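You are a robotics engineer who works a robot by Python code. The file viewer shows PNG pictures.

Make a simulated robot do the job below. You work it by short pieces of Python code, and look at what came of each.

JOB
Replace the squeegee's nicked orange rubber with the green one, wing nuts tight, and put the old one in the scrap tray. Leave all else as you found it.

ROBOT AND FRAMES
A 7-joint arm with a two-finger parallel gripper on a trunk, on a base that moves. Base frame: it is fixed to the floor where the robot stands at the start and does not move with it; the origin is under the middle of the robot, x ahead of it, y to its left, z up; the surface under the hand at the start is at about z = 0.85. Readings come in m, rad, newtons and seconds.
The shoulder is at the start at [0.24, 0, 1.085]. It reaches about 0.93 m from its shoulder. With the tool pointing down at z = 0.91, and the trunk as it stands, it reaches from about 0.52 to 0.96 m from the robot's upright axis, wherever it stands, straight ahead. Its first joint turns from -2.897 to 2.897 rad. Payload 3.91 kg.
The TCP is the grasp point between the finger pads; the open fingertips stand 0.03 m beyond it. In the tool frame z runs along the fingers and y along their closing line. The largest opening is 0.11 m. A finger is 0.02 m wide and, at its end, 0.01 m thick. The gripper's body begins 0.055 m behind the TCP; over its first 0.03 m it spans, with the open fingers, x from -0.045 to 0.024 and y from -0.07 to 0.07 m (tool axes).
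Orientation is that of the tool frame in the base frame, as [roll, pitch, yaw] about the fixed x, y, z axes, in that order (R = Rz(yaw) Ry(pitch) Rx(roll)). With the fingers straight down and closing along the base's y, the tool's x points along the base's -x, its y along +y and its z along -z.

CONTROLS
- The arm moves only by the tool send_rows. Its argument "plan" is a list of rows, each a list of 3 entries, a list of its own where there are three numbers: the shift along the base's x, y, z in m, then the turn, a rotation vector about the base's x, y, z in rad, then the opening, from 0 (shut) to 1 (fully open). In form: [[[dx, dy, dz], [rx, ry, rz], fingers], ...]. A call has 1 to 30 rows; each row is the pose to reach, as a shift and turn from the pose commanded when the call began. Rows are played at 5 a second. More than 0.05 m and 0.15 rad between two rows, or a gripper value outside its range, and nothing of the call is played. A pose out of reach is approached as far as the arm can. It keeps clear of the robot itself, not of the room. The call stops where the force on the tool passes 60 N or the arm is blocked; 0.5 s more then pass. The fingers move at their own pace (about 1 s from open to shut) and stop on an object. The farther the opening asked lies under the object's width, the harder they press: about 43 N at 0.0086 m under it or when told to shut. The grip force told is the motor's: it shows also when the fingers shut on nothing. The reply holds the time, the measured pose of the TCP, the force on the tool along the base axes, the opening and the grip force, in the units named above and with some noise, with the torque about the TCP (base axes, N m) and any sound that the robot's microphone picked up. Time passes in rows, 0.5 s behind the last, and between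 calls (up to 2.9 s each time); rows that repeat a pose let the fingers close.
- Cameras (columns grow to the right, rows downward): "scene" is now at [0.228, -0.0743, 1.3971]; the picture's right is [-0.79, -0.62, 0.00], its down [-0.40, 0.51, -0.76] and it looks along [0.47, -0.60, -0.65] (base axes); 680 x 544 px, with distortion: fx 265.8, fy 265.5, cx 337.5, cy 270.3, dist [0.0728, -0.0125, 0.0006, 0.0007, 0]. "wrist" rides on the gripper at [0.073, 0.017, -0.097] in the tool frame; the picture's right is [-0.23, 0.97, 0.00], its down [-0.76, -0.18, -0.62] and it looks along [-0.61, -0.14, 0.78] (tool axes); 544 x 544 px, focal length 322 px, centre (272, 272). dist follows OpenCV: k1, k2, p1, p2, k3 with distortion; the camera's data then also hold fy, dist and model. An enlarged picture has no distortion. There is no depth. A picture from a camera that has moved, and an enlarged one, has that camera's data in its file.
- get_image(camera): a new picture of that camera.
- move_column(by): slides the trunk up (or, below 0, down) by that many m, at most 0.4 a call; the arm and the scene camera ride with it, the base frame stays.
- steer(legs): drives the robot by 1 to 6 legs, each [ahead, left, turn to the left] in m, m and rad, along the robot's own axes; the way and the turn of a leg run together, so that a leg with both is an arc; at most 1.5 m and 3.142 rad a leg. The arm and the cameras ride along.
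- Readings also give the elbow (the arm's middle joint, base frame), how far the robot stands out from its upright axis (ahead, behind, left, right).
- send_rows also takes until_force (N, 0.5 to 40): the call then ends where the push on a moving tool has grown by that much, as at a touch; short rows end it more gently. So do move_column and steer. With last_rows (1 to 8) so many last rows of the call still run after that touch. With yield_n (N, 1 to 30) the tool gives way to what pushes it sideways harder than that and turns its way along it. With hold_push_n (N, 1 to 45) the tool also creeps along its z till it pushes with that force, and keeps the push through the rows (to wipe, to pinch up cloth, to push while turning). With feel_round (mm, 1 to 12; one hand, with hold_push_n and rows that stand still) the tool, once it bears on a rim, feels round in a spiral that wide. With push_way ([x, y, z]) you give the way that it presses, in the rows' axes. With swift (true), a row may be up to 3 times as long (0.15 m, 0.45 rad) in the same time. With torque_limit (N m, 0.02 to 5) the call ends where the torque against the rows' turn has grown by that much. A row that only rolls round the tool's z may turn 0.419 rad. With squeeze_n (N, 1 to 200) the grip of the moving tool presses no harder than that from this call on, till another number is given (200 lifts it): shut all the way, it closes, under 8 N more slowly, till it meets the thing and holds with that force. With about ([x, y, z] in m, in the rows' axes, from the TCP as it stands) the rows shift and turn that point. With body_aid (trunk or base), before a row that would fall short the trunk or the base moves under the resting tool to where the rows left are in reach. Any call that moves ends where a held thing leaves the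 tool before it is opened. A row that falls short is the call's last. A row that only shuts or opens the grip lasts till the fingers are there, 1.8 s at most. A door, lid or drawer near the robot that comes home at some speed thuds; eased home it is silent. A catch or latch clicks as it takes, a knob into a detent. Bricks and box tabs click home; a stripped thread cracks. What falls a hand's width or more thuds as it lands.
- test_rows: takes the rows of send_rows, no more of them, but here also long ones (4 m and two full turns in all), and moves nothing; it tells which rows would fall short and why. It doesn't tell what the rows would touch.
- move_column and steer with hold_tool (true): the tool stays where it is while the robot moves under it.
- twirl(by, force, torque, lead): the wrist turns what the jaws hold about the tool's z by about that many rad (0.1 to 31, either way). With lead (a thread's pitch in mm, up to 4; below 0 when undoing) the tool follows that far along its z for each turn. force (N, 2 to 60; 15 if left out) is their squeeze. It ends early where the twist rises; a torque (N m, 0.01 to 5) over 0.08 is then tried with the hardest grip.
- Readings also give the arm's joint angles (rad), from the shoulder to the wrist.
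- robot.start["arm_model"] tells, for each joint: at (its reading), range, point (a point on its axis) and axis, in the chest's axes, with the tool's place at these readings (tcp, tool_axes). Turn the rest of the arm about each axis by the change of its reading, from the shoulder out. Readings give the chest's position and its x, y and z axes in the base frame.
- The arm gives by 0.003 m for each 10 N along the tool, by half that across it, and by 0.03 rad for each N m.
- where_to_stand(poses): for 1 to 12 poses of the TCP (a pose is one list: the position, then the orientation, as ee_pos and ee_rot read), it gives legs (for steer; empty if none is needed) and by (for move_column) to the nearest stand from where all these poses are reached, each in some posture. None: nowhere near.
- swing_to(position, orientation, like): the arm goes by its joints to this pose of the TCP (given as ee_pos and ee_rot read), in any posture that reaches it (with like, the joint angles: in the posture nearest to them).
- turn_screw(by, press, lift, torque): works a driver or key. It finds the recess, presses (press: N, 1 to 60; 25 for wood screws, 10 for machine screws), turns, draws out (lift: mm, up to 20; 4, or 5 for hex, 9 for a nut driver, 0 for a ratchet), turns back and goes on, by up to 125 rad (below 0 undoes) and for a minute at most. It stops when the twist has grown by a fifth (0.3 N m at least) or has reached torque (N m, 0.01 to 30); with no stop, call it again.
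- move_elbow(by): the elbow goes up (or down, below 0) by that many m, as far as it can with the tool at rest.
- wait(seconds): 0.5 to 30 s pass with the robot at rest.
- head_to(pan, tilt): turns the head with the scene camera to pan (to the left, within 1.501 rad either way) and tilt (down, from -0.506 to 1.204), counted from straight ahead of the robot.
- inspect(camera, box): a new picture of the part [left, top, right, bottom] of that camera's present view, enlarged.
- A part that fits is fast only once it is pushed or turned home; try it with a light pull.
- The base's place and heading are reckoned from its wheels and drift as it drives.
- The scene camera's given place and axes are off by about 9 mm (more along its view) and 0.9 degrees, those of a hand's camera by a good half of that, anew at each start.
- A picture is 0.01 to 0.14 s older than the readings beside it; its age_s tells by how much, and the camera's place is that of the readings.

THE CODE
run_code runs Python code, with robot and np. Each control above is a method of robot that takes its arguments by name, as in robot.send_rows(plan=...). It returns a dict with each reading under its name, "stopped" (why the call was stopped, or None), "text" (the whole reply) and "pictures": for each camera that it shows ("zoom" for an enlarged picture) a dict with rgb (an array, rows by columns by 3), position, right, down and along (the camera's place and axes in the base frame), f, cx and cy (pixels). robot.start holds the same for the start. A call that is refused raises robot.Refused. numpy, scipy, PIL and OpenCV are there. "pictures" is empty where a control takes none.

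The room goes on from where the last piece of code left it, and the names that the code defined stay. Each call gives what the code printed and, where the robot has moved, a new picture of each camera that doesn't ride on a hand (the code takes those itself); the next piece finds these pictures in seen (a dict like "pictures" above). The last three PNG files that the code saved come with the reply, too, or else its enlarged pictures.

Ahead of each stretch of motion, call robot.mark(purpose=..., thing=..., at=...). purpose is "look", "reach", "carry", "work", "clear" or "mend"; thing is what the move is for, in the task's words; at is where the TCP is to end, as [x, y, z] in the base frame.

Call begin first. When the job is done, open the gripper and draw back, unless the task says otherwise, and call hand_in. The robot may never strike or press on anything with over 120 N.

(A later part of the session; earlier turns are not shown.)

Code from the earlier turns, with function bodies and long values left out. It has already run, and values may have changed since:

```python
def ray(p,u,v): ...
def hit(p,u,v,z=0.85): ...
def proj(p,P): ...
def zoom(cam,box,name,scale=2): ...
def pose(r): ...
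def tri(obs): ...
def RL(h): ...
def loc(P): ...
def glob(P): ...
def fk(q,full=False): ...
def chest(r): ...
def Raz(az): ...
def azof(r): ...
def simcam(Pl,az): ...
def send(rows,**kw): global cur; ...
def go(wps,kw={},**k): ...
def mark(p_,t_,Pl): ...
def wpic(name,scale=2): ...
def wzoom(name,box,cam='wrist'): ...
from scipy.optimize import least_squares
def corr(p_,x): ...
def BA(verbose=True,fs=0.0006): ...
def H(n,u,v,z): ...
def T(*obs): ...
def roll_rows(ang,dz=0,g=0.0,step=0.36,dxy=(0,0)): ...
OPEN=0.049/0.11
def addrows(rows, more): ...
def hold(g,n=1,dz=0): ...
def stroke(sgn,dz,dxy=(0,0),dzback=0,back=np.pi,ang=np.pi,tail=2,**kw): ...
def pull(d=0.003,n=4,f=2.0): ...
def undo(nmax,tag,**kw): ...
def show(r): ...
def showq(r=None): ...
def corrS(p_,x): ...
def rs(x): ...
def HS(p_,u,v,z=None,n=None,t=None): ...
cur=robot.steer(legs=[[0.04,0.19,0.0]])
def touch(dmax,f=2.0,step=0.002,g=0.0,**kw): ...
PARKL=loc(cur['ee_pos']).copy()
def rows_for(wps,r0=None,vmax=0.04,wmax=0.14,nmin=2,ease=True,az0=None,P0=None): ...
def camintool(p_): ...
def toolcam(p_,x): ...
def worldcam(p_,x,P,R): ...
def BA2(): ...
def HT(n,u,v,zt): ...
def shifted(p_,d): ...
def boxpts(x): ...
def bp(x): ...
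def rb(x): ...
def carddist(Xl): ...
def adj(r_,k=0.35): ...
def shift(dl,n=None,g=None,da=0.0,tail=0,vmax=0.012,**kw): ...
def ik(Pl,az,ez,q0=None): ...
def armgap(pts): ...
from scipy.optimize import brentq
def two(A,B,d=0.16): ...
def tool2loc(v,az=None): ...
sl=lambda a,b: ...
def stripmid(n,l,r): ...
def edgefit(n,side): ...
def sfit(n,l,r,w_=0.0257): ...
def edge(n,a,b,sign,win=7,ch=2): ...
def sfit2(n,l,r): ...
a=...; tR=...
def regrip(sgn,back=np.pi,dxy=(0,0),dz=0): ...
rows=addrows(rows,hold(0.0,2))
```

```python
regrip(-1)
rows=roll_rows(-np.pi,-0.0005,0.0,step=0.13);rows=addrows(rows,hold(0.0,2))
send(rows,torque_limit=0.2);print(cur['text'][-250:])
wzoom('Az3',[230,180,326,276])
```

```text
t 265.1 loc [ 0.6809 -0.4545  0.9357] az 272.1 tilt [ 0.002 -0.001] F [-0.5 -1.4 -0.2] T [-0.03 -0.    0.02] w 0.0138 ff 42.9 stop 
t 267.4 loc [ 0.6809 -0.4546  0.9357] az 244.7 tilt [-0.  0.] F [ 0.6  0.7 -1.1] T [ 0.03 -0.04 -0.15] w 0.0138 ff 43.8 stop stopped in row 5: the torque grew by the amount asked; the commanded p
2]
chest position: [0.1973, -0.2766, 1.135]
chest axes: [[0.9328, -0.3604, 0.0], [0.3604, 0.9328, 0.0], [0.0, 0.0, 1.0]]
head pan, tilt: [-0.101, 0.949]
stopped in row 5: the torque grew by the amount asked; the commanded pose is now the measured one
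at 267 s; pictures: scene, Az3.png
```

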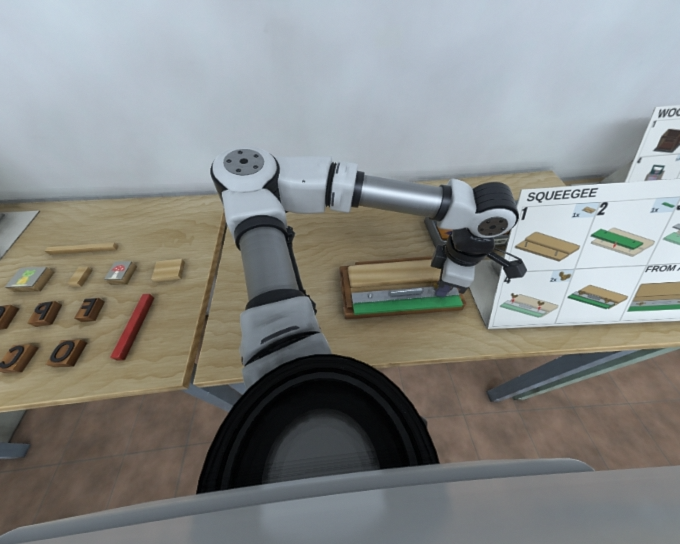

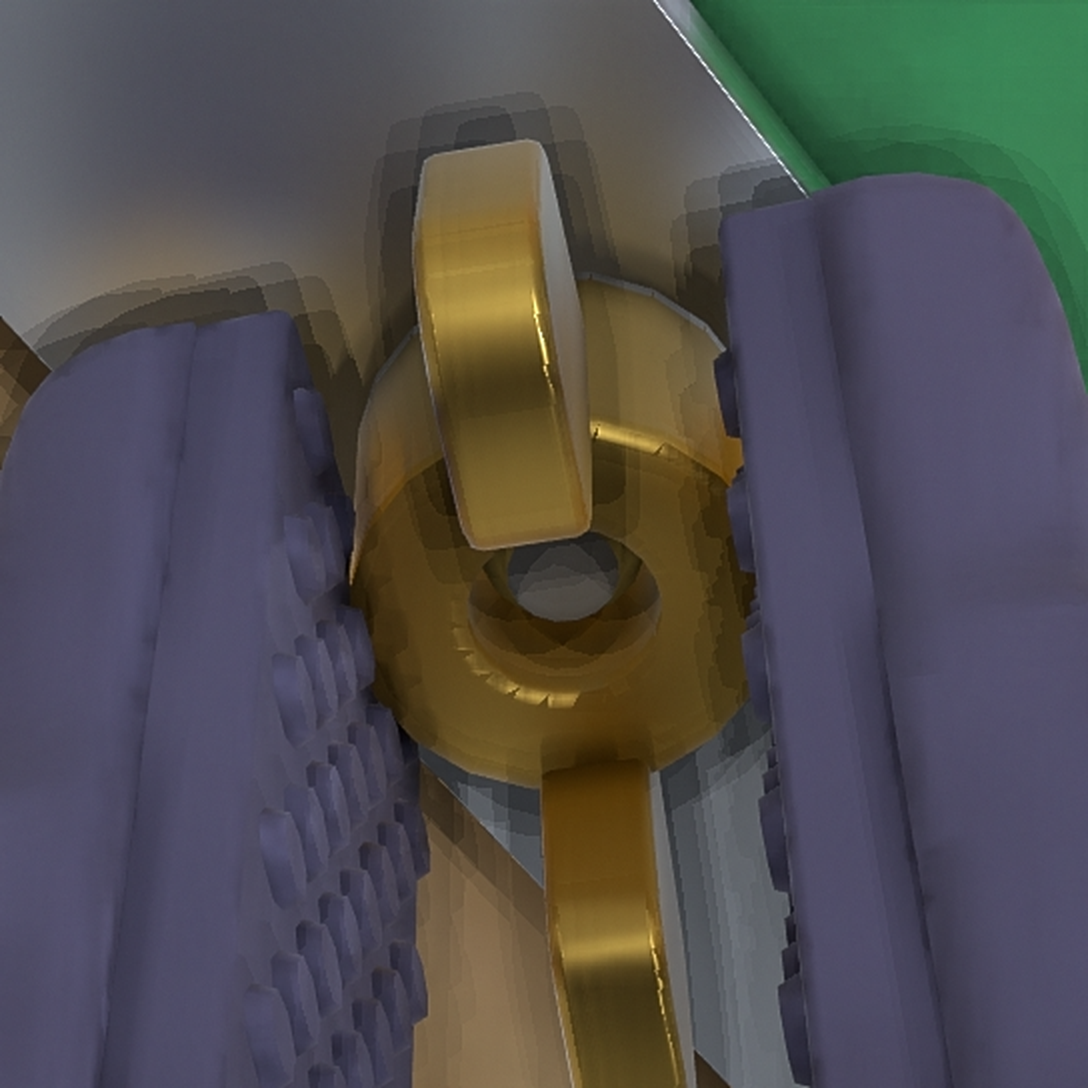

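```python
for i in range(4):
    r_=send([[[0,0,0],[0,0,-0.025],0.0],[[0,0,0],[0,0,-0.05],0.0],[[0,0,0],[0,0,-0.05],0.0]],torque_limit=0.7)
    if r_['stopped'] or r_['ft_torque'][2]>0.33: break
wzoom('Az4',[230,180,326,276])
```

```text
t 268.0 loc [ 0.6809 -0.4546  0.9357] az 242.8 tilt [-0.001  0.   ] F [-0.2 -0.1  0.6] T [ 0.01 -0.03  0.24] w 0.0138 ff 43.3 stop 
t 268.8 loc [ 0.6809 -0.4545  0.9357] az 239.6 tilt [-0.001 -0.001] F [ 0.3 -0.7  0.3] T [-0.01  0.01  0.22] w 0.0138 ff 42.4 stop 
t 269.5 loc [ 0.6807 -0.455   0.9357] az 237.0 tilt [0.001 0.002] F [0.5 0.8 0. ] T [ 0.05 -0.02  0.1 ] w 0.0138 ff 42.5 stop 
t 270.2 loc [ 0.6807 -0.455   0.9357] az 233.9 tilt [ 0.001 -0.002] F [ 1.  -0.1  0. ] T [-0.01 -0.03  0.16] w 0.0138 ff 43.2 stop
at 270 s; pictures: scene, Az4.png
```

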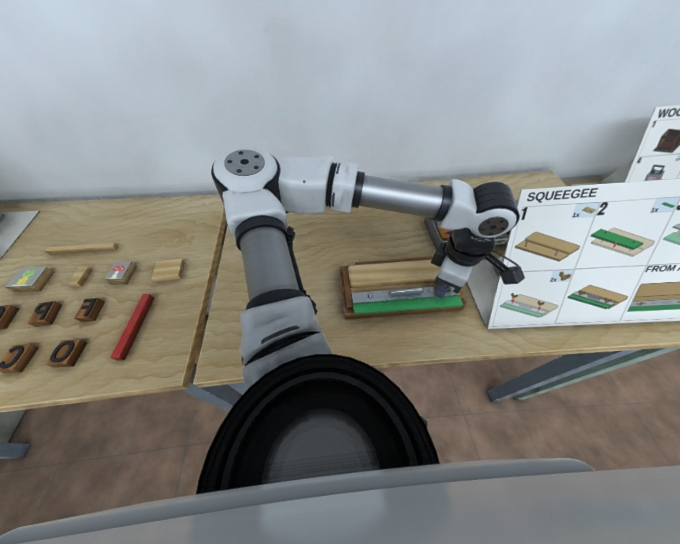

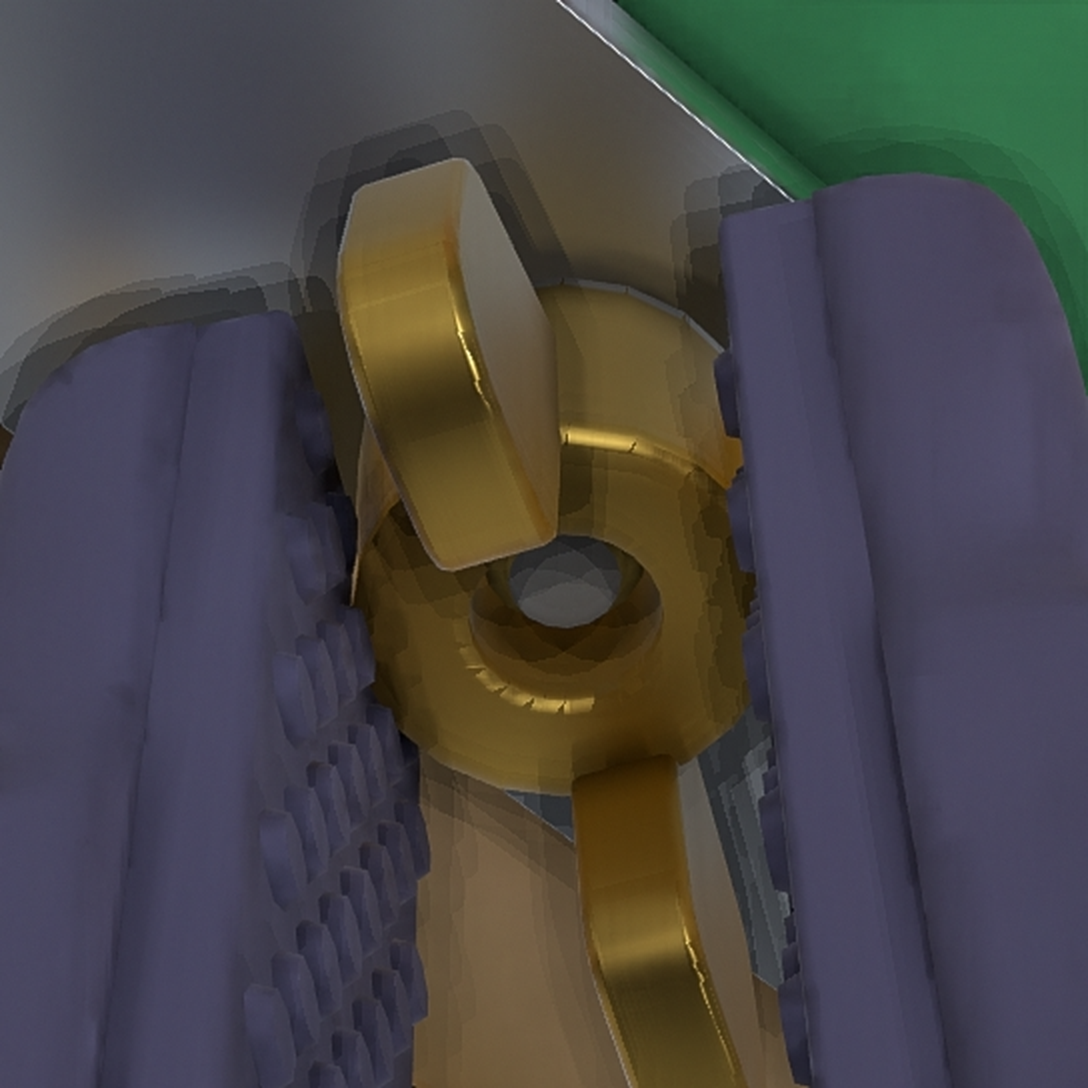

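```python
def wingang(n,outer,inner,zo=0.0195,zi=0.0155):
    a=HT(n,*outer,zo);c=HT(n,*inner[1],0.0225);return np.degrees(np.arctan2(a[1]-c[1],a[0]-c[0])),a,c
A3=wingang('Az3',(482,149),((531,540),(565,612)));A4=wingang('Az4',(413,172),((499,555),(567,618)));S_=wingang('Sz',(473,142),((528,529),(562,601)))
print(A3,A4,S_,sep='\n')
print('nut azimuth: original',92.3-S_[0],'at first stop',244.7-A3[0],'now',233.9-A4[0])
```

```text
(np.float64(3.9733761662665765), array([0.0186, 0.0013, 0.0195]), array([-0.    , -0.    ,  0.0225]))
(np.float64(-2.974709438463159), array([ 0.0184, -0.001 ,  0.0195]), array([-0.0003, -0.    ,  0.0225]))
(np.float64(3.361900273691872), array([0.0189, 0.0011, 0.0195]), array([ 0.0004, -0.    ,  0.0225]))
nut azimuth: original 88.93809972630812 at first stop 240.7266238337334 now 236.87470943846316
at 270 s; pictures: none, as the robot has not moved
```

```python
angs=np.r_[np.arange(0.06,0.31,0.06),np.arange(0.33,0.75,0.025)]
send([[[0,0,0],[0,0,-float(a_)],0.0] for a_ in angs],torque_limit=0.3);print(cur['text'][-250:])
wzoom('Az5',[230,180,326,276])
```

```text
t 276.7 loc [ 0.6808 -0.4544  0.9357] az 197.3 tilt [-0.    -0.003] F [-0.1  0.3  0.1] T [-0.13 -0.01 -0.12] w 0.0128 ff 43.0 stop stopped in row 20: the torque grew by the amount asked; the commanded 
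]
chest position: [0.1973, -0.2766, 1.135]
chest axes: [[0.9328, -0.3604, 0.0], [0.3604, 0.9328, 0.0], [0.0, 0.0, 1.0]]
head pan, tilt: [-0.101, 0.949]
stopped in row 20: the torque grew by the amount asked; the commanded pose is now the measured one
at 277 s; pictures: scene, Az5.png
```

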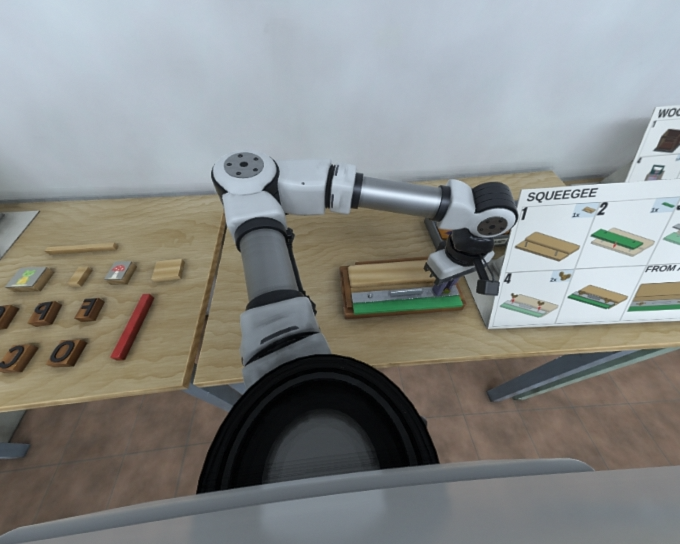

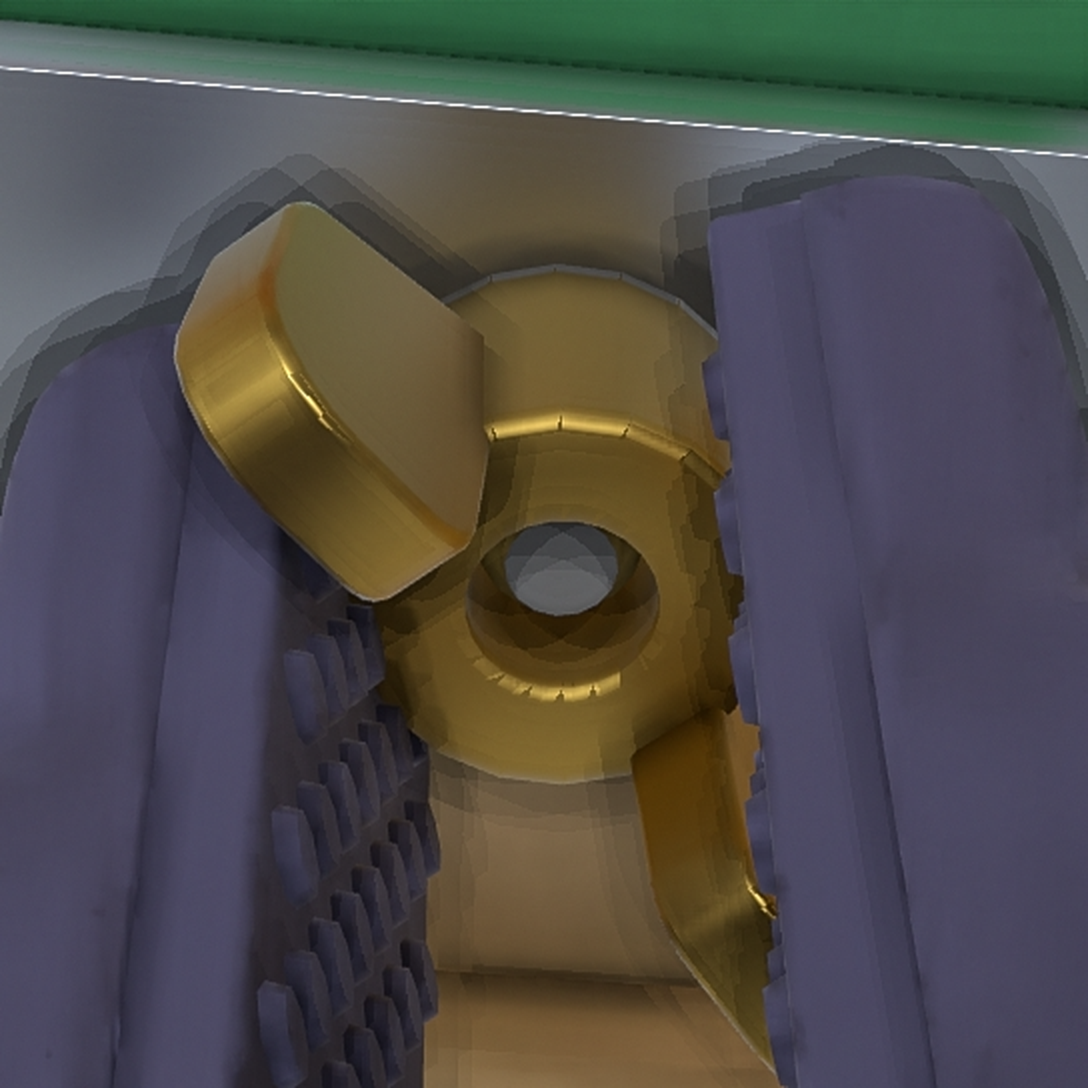

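```python
print(wingang('Az5',(255,235),((420,575),(563,605)))[0])
p0=loc(cur['ee_pos'])
mark('clear','right wing nut',(p0[0],p0[1],0.965))
send(hold(0.034/0.11))
mark('reach','left wing nut',(PARKL[0],PARKL[1],0.884))
go([((p0[0],p0[1],0.962),198,0.034),((0.69,-0.40,0.98),210,0.032),((0.712,-0.17,0.965),262,0.03),((PARKL[0],PARKL[1],0.91),270,0.03)],vmax=0.035)
wpic('aa');wzoom('aaz',[215,140,335,260]);wzoom('saa',[335,230,480,325],'scene');showq()
```

```text
-20.03567599824989
t 277.2 loc [ 0.68   -0.4543  0.9358] az 197.8 tilt [-0.002 -0.001] F [ 0.1 -0.1 -0.6] T [-0.02 -0.02 -0.02] w 0.0339 ff 0.1 stop 
t 280.6 loc [ 0.7196 -0.1066  0.9088] az 269.8 tilt [ 0.    -0.009] F [-0.6  0.4  0.9] T [-0.01 -0.    0.02] w 0.0308 ff 0.1 stop 
   q [-1.4, 1.644, 1.67, 2.339, 1.583, 1.442, 0.639] elbow [0.479 0.164 1.161] trunk [-0.65, 0.032] [2.269, -3.665]
at 281 s; pictures: scene, aa.png, aaz.png, saa.png
```

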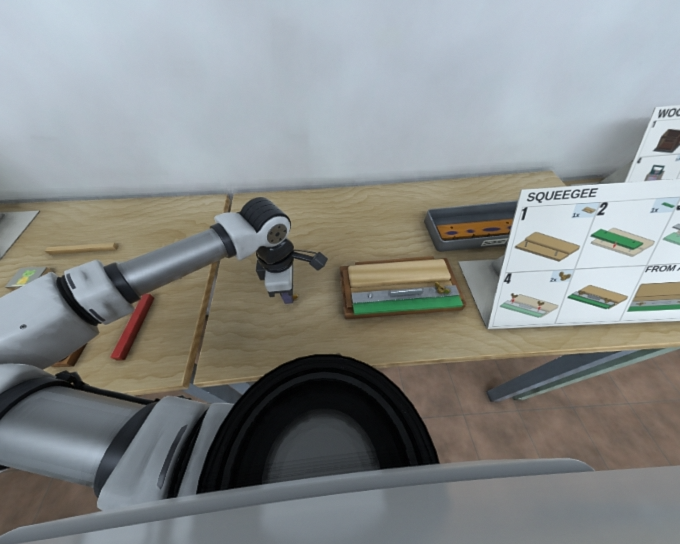

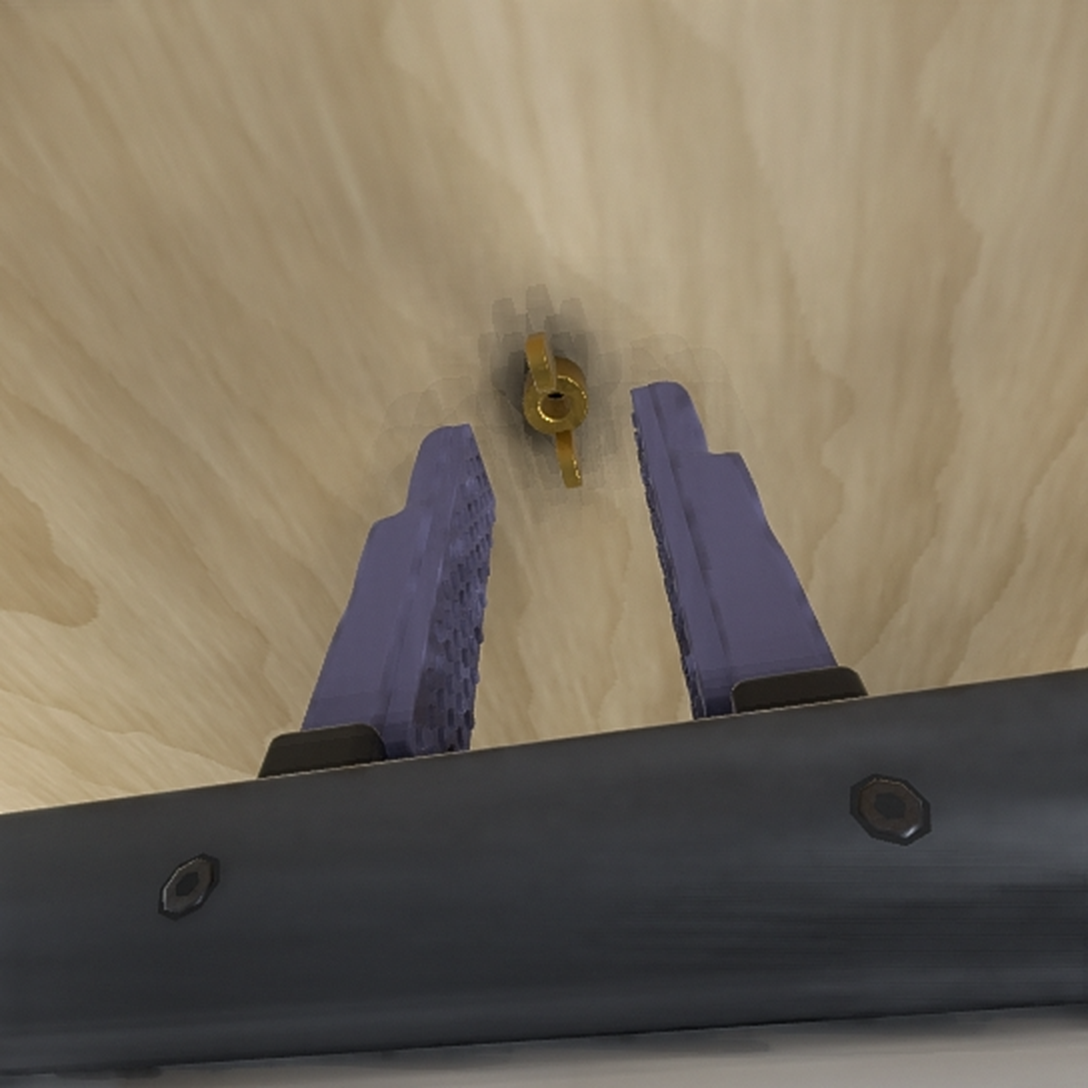

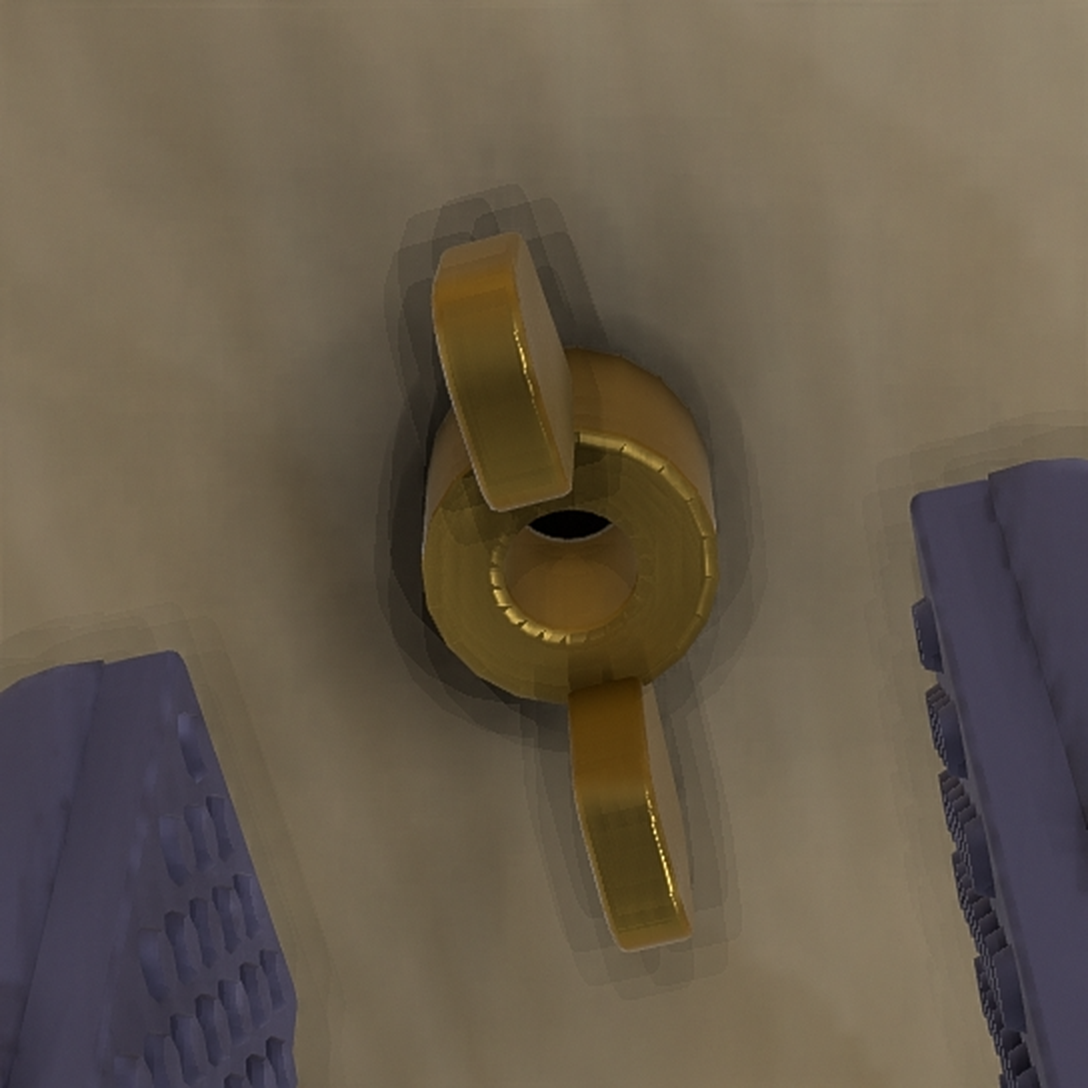

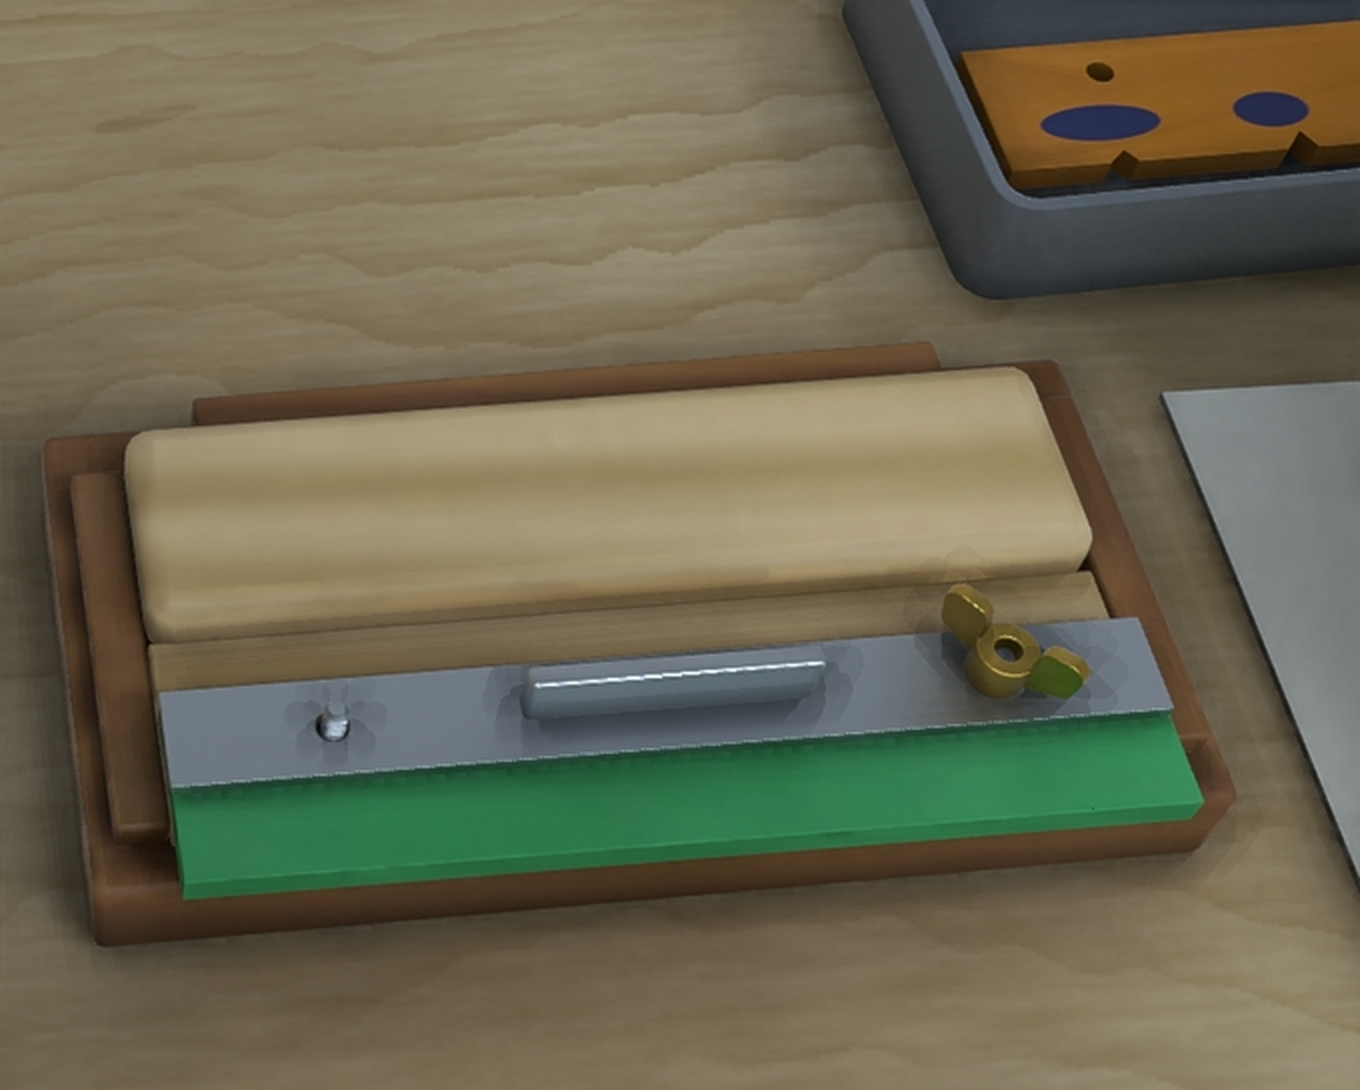

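```python
zt=0.048
c_=HT('aaz',570,569,zt);print(c_,np.linalg.norm(HT('aaz',423,565,zt)-HT('aaz',718,567,zt)))
d=tool2loc([c_[0]-0.0002,c_[1],0])
rows=shift([d[0],d[1],-0.0255],n=3,da=1.0);rows=addrows(rows,hold(rows[-1][2]));rows=addrows(rows,hold(0.0,2))
send(rows);wzoom('bbz',[230,180,326,276])
mark('carry','left wing nut',(0.6806,-0.2945,0.939))
p0=loc(cur['ee_pos'])
rows=rows_for([((p0[0]-0.001,p0[1]-0.003,0.925),272,0),((0.705,-0.18,0.972),280,0),((0.685,-0.275,0.978),289,0),((0.6806,-0.2945,0.973),290,0)],vmax=0.03)
send(rows+[rows[-1]]);showq()
wzoom('ccz',[215,150,335,270]);wpic('cc')
```

```text
[ 0.0008 -0.0003  0.048 ] 0.014724137064220799
t 282.5 loc [ 0.7201 -0.1082  0.8842] az 271.0 tilt [0.002 0.   ] F [ 0.2 -0.2  0.3] T [0.   0.02 0.  ] w 0.0137 ff 42.4 stop 
t 285.0 loc [ 0.6806 -0.2946  0.9728] az 290.2 tilt [ 0.003 -0.004] F [ 0.9  0.2 -0.4] T [-0.01 -0.03 -0.02] w 0.0137 ff 43.2 stop 
   q [-0.888, 1.801, 1.508, 2.428, 1.377, 1.433, -0.316] elbow [0.63  0.061 1.218] trunk [-0.65, 0.032] [3.316, -2.793]
at 285 s; pictures: scene, bbz.png, ccz.png, cc.png
```

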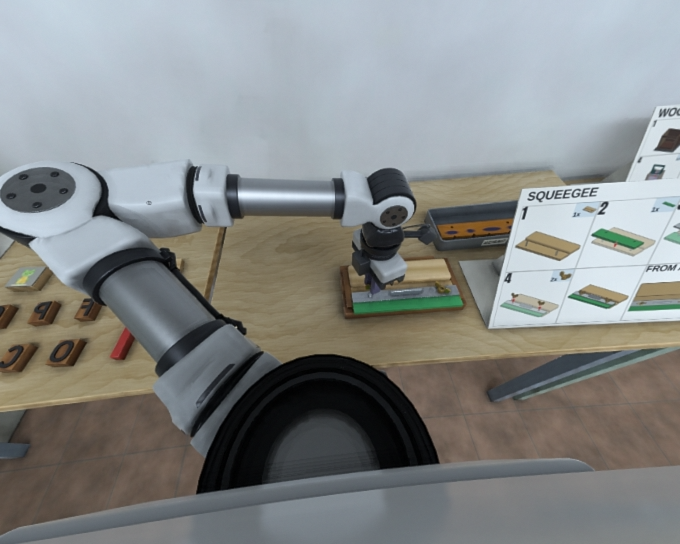

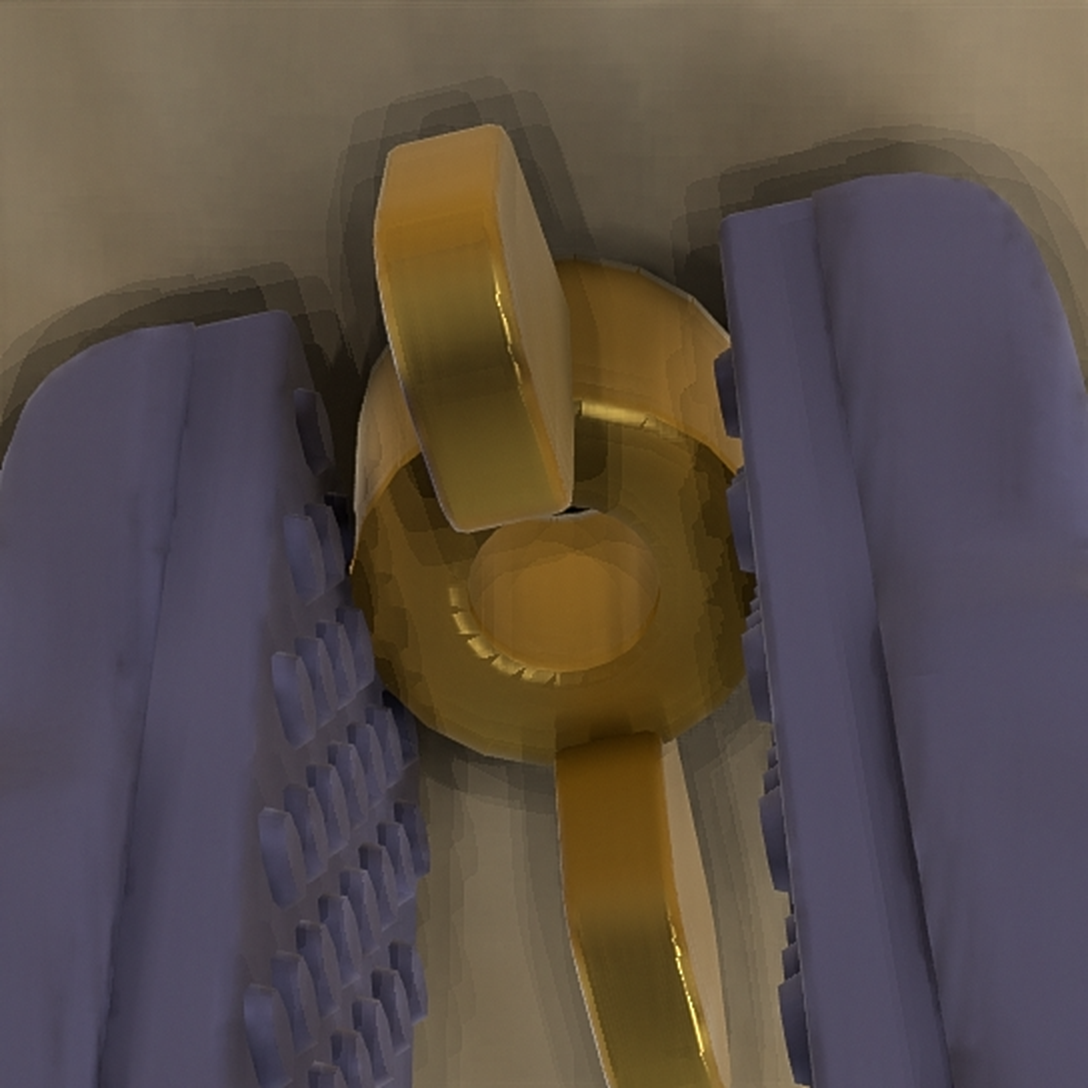

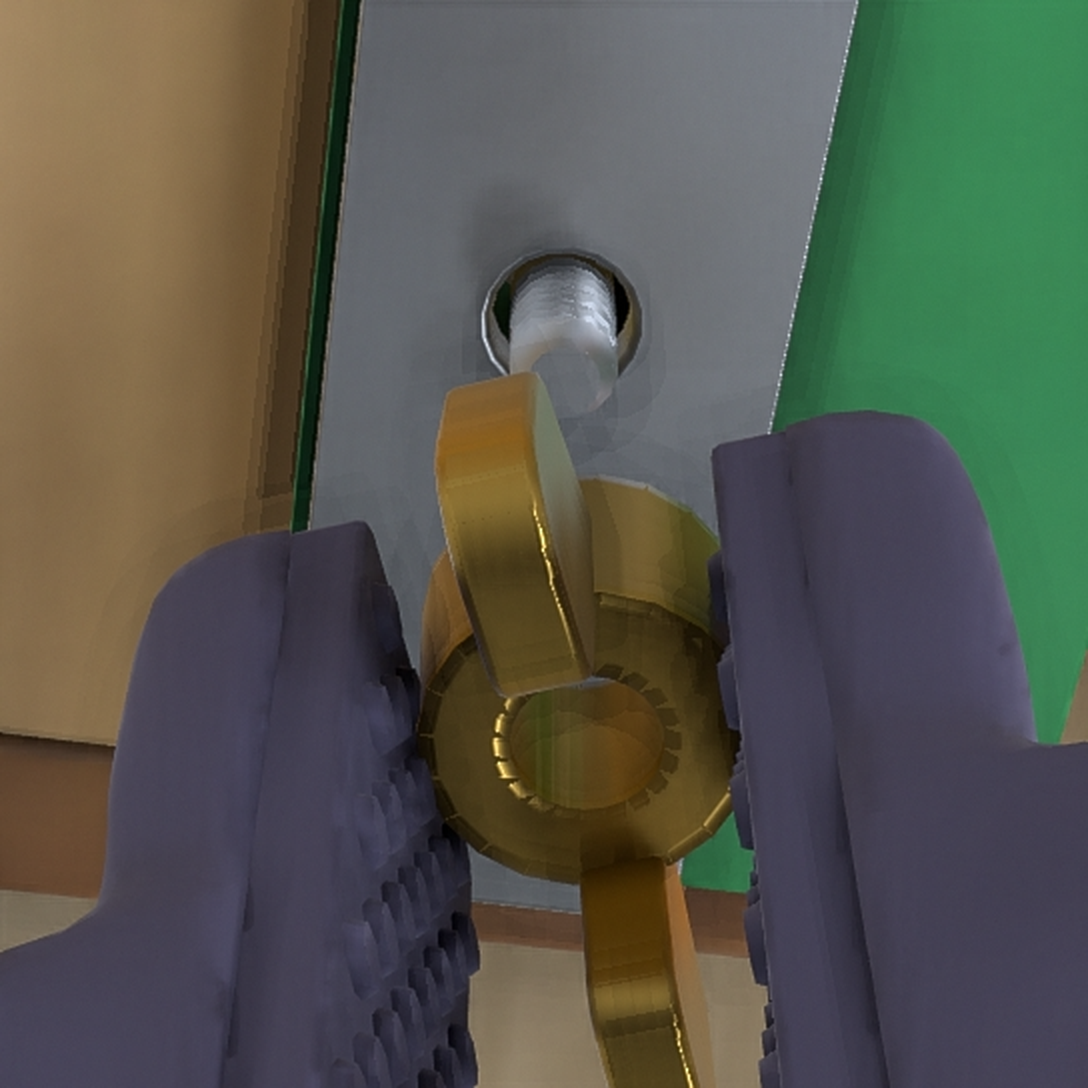

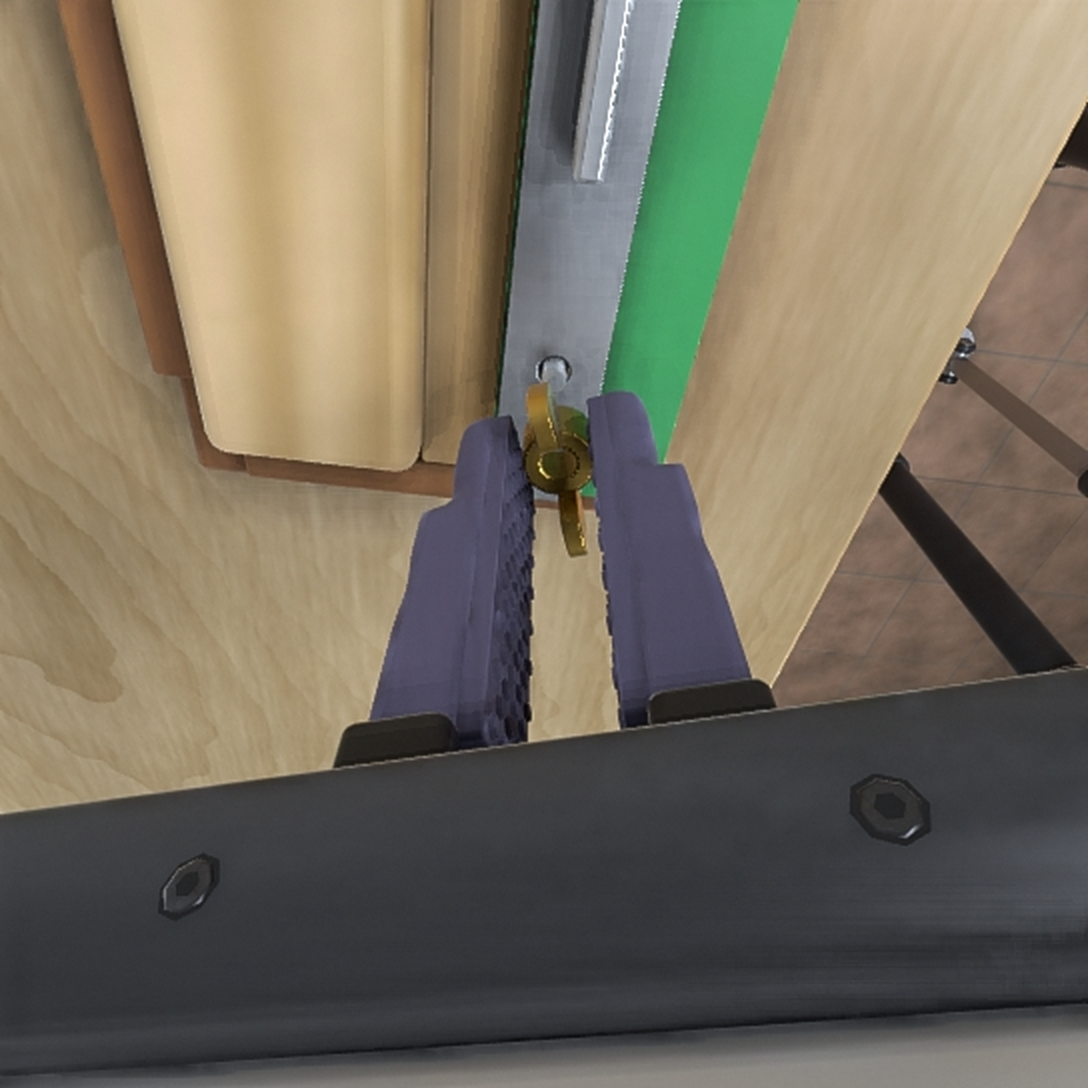

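```python
def sfit3(n,l,r,w_=0.0257):
    El,Er=edge(n,*l,+1),edge(n,*r,-1)
    def f(z):
        a=np.array([HT(n,*p_,z)[:2] for p_ in El]);b=np.array([HT(n,*p_,z)[:2] for p_ in Er])
        dd=(a[0]-a[1])/np.linalg.norm(a[0]-a[1])+(b[0]-b[1])/np.linalg.norm(b[0]-b[1]);dd/=np.linalg.norm(dd);nn=np.array([-dd[1],dd[0]])
        return (b.mean(0)-a.mean(0))@nn,(b.mean(0)+a.mean(0))@nn/2,nn
    zt=brentq(lambda z:f(z)[0]-w_,0,0.12);return zt,f(zt)[1],f(zt)[2]
zt,mid,nn=sfit3('ccz',[(360,0),(310,520)],[(857,0),(772,430)]);print(zt,mid,nn)
ho=HT('ccz',562,322,zt);sd=HT('ccz',566,382,zt-0.0095);nu=HT('bbz',564,591,0.0225);print(ho,sd,nu,HT('ccz',560,248,zt))
tgt=(ho+sd)/2;off=tgt-nu;d=tool2loc([off[0],off[1],0]);print(d)
mark('work','left wing nut',(0.6806,-0.2945,0.935))
send(shift([d[0],d[1],-(zt-0.0452)],n=4,tail=1))
wzoom('ddz',[230,180,326,276])
```

```text
0.06894390709184266 -0.0006015259210653984 [-0.3512  0.9363]
[ 0.     -0.0006  0.0689] [ 0.0007 -0.0003  0.0594] [0.0008 0.0001 0.0225] [0.0042 0.0002 0.0689]
[0.0004 0.0006 0.    ]
t 286.2 loc [ 0.681  -0.293   0.9503] az 290.1 tilt [ 0.003 -0.004] F [-0.5  0.5 -0.7] T [-0.02 -0.02 -0.01] w 0.0137 ff 42.3 stop
at 286 s; pictures: scene, ddz.png
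```

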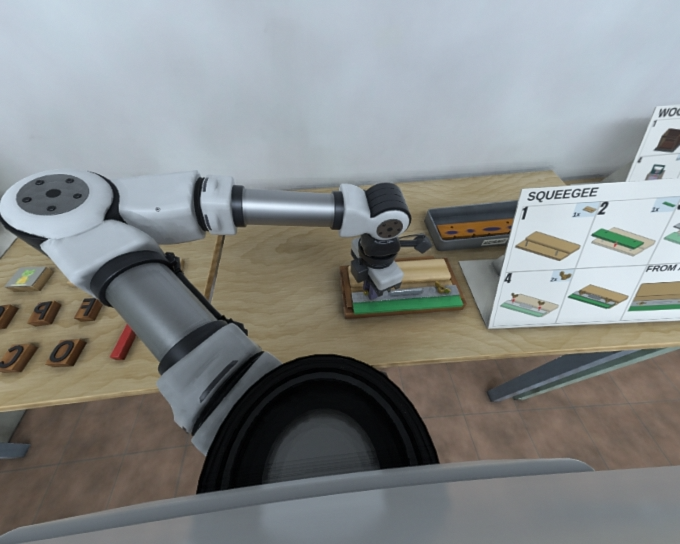

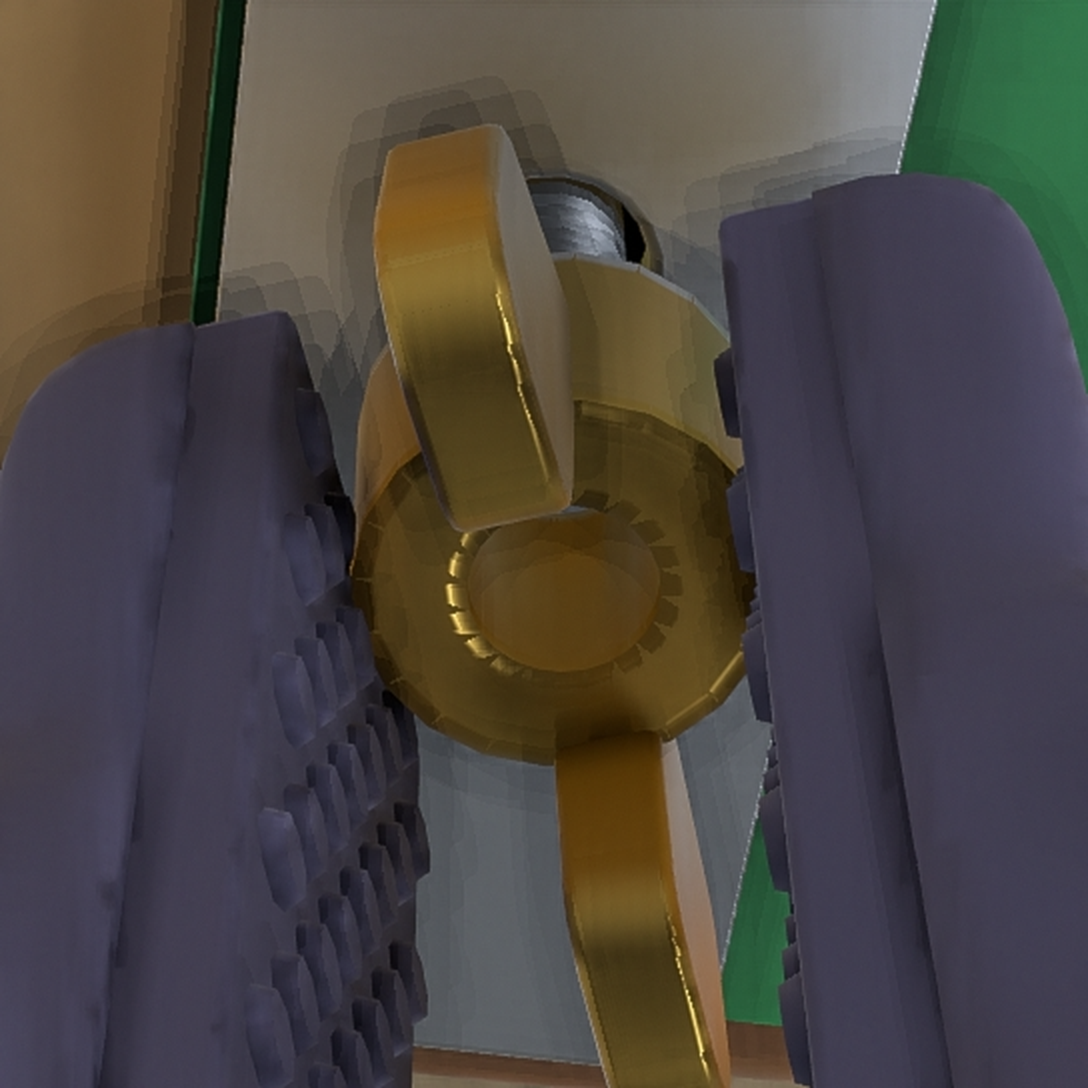

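```python
zt2,mid2,nn2=sfit3('ddz',[(246,0),(214,315)],[(936,0),(899,170)]);print(zt2,mid2,nn2)
def circ(n,pts,z,r):
    Q=np.array([HT(n,*p_,z)[:2] for p_ in pts])
    return least_squares(lambda c:np.linalg.norm(Q-c,axis=1)-r,[0,0],x_scale=0.001).x
rad=np.linalg.norm(HT('ccz',481,320,zt)-HT('ccz',643,322,zt))/2
hc=circ('ddz',[(545,175),(590,178),(630,198),(653,228),(664,265)],zt2,rad);print(rad,hc,'ref',circ('ccz',[(548,248),(590,253),(620,272),(638,297),(643,322)],zt,rad))
off=hc+np.array([0.0003,0.0002])-nu[:2];print(off)
assert np.linalg.norm(off)<0.002
d=tool2loc([off[0],off[1],0])
rows=[[[float(v) for v in glob([d[0],d[1],-z_])],[0,0,0],0.0] for z_ in np.arange(0.001,zt2-0.032,0.0014)]
send(rows,until_force=8)
wzoom('eez',[230,180,326,276])
```

```text
0.045955306785735804 -0.00038100324586855293 [-0.3511  0.9364]
0.004514423932985027 [0.0008 0.0001] ref [-0.0002 -0.0006]
[0.0003 0.0002]
t 288.7 loc [ 0.6805 -0.2943  0.9413] az 290.1 tilt [ 0.002 -0.004] F [0.2 0.2 0.4] T [0.02 0.04 0.03] w 0.0137 ff 43.4 stop stopped in row 10: the force on the tool changed by as much as was ask
at 289 s; pictures: scene, eez.png
```

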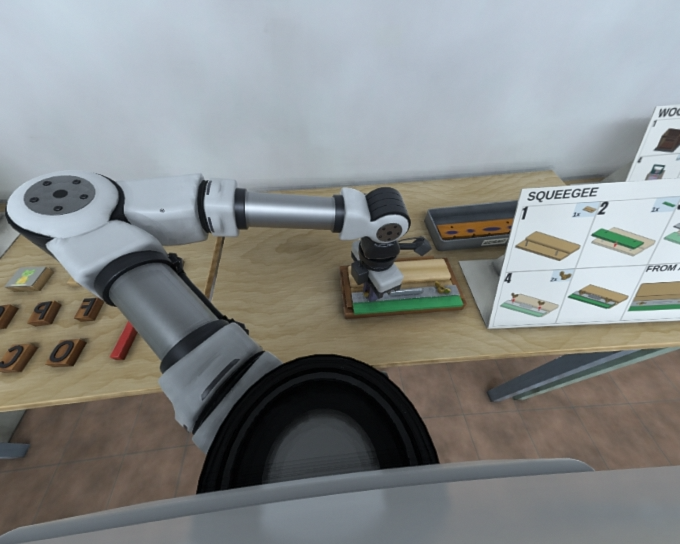

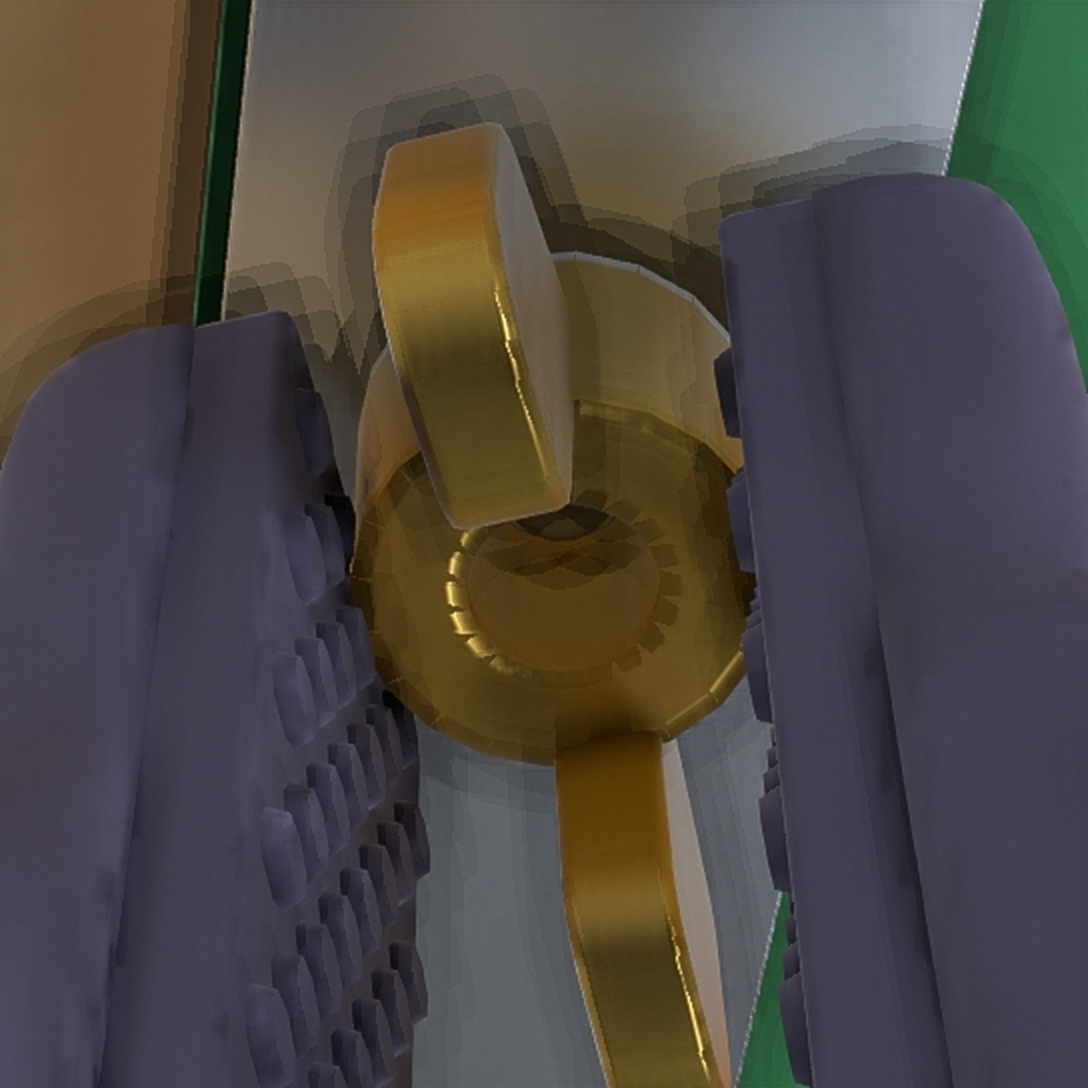

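```python
dl=0.0008;a0=azof(cur)
base=roll_rows(-np.pi,-0.0008,0.0,step=0.3)
rows=[[[0,0,-0.0013],[0,0,0],0.0]]
for b in base:
    dd=glob(tool2loc([dl,0,0],a0)-tool2loc([dl,0,0],a0+np.degrees(b[1][2])))
    rows.append([[float(dd[0]),float(dd[1]),b[0][2]-0.0013],b[1],0.0])
rows+=[rows[-1]]*2
send(rows,torque_limit=0.3);print(loc(cur.get('mean force',[0,0,0])));showq()
fl=loc(cur.get('mean force',[0,0,0]))
r_=pull(d=0.004,n=5,f=3.5)
wzoom('ffz',[230,180,326,276])
```

```text
t 291.5 loc [ 0.6811 -0.2944  0.9411] az 109.9 tilt [0.001 0.002] F [0.2 4.5 4.6] T [0.02 0.05 0.03] w 0.0137 ff 42.8 stop 
[0.1116 3.1297 5.4   ]
   q [-0.867, 1.665, 1.574, 2.428, 1.511, 1.499, 2.805] elbow [0.644 0.064 1.169] trunk [-0.649, 0.033] [0.175, -5.76]
t 292.6 loc [ 0.6809 -0.2954  0.9413] az 110.0 tilt [-0.003  0.005] F [-0.   3.7  0.4] T [ 0.01  0.05 -0.01] w 0.0137 ff 42.5 stop stopped in row 3: the force on the tool changed by as much as was aske
   rose 0.0002
at 293 s; pictures: scene, ffz.png
```

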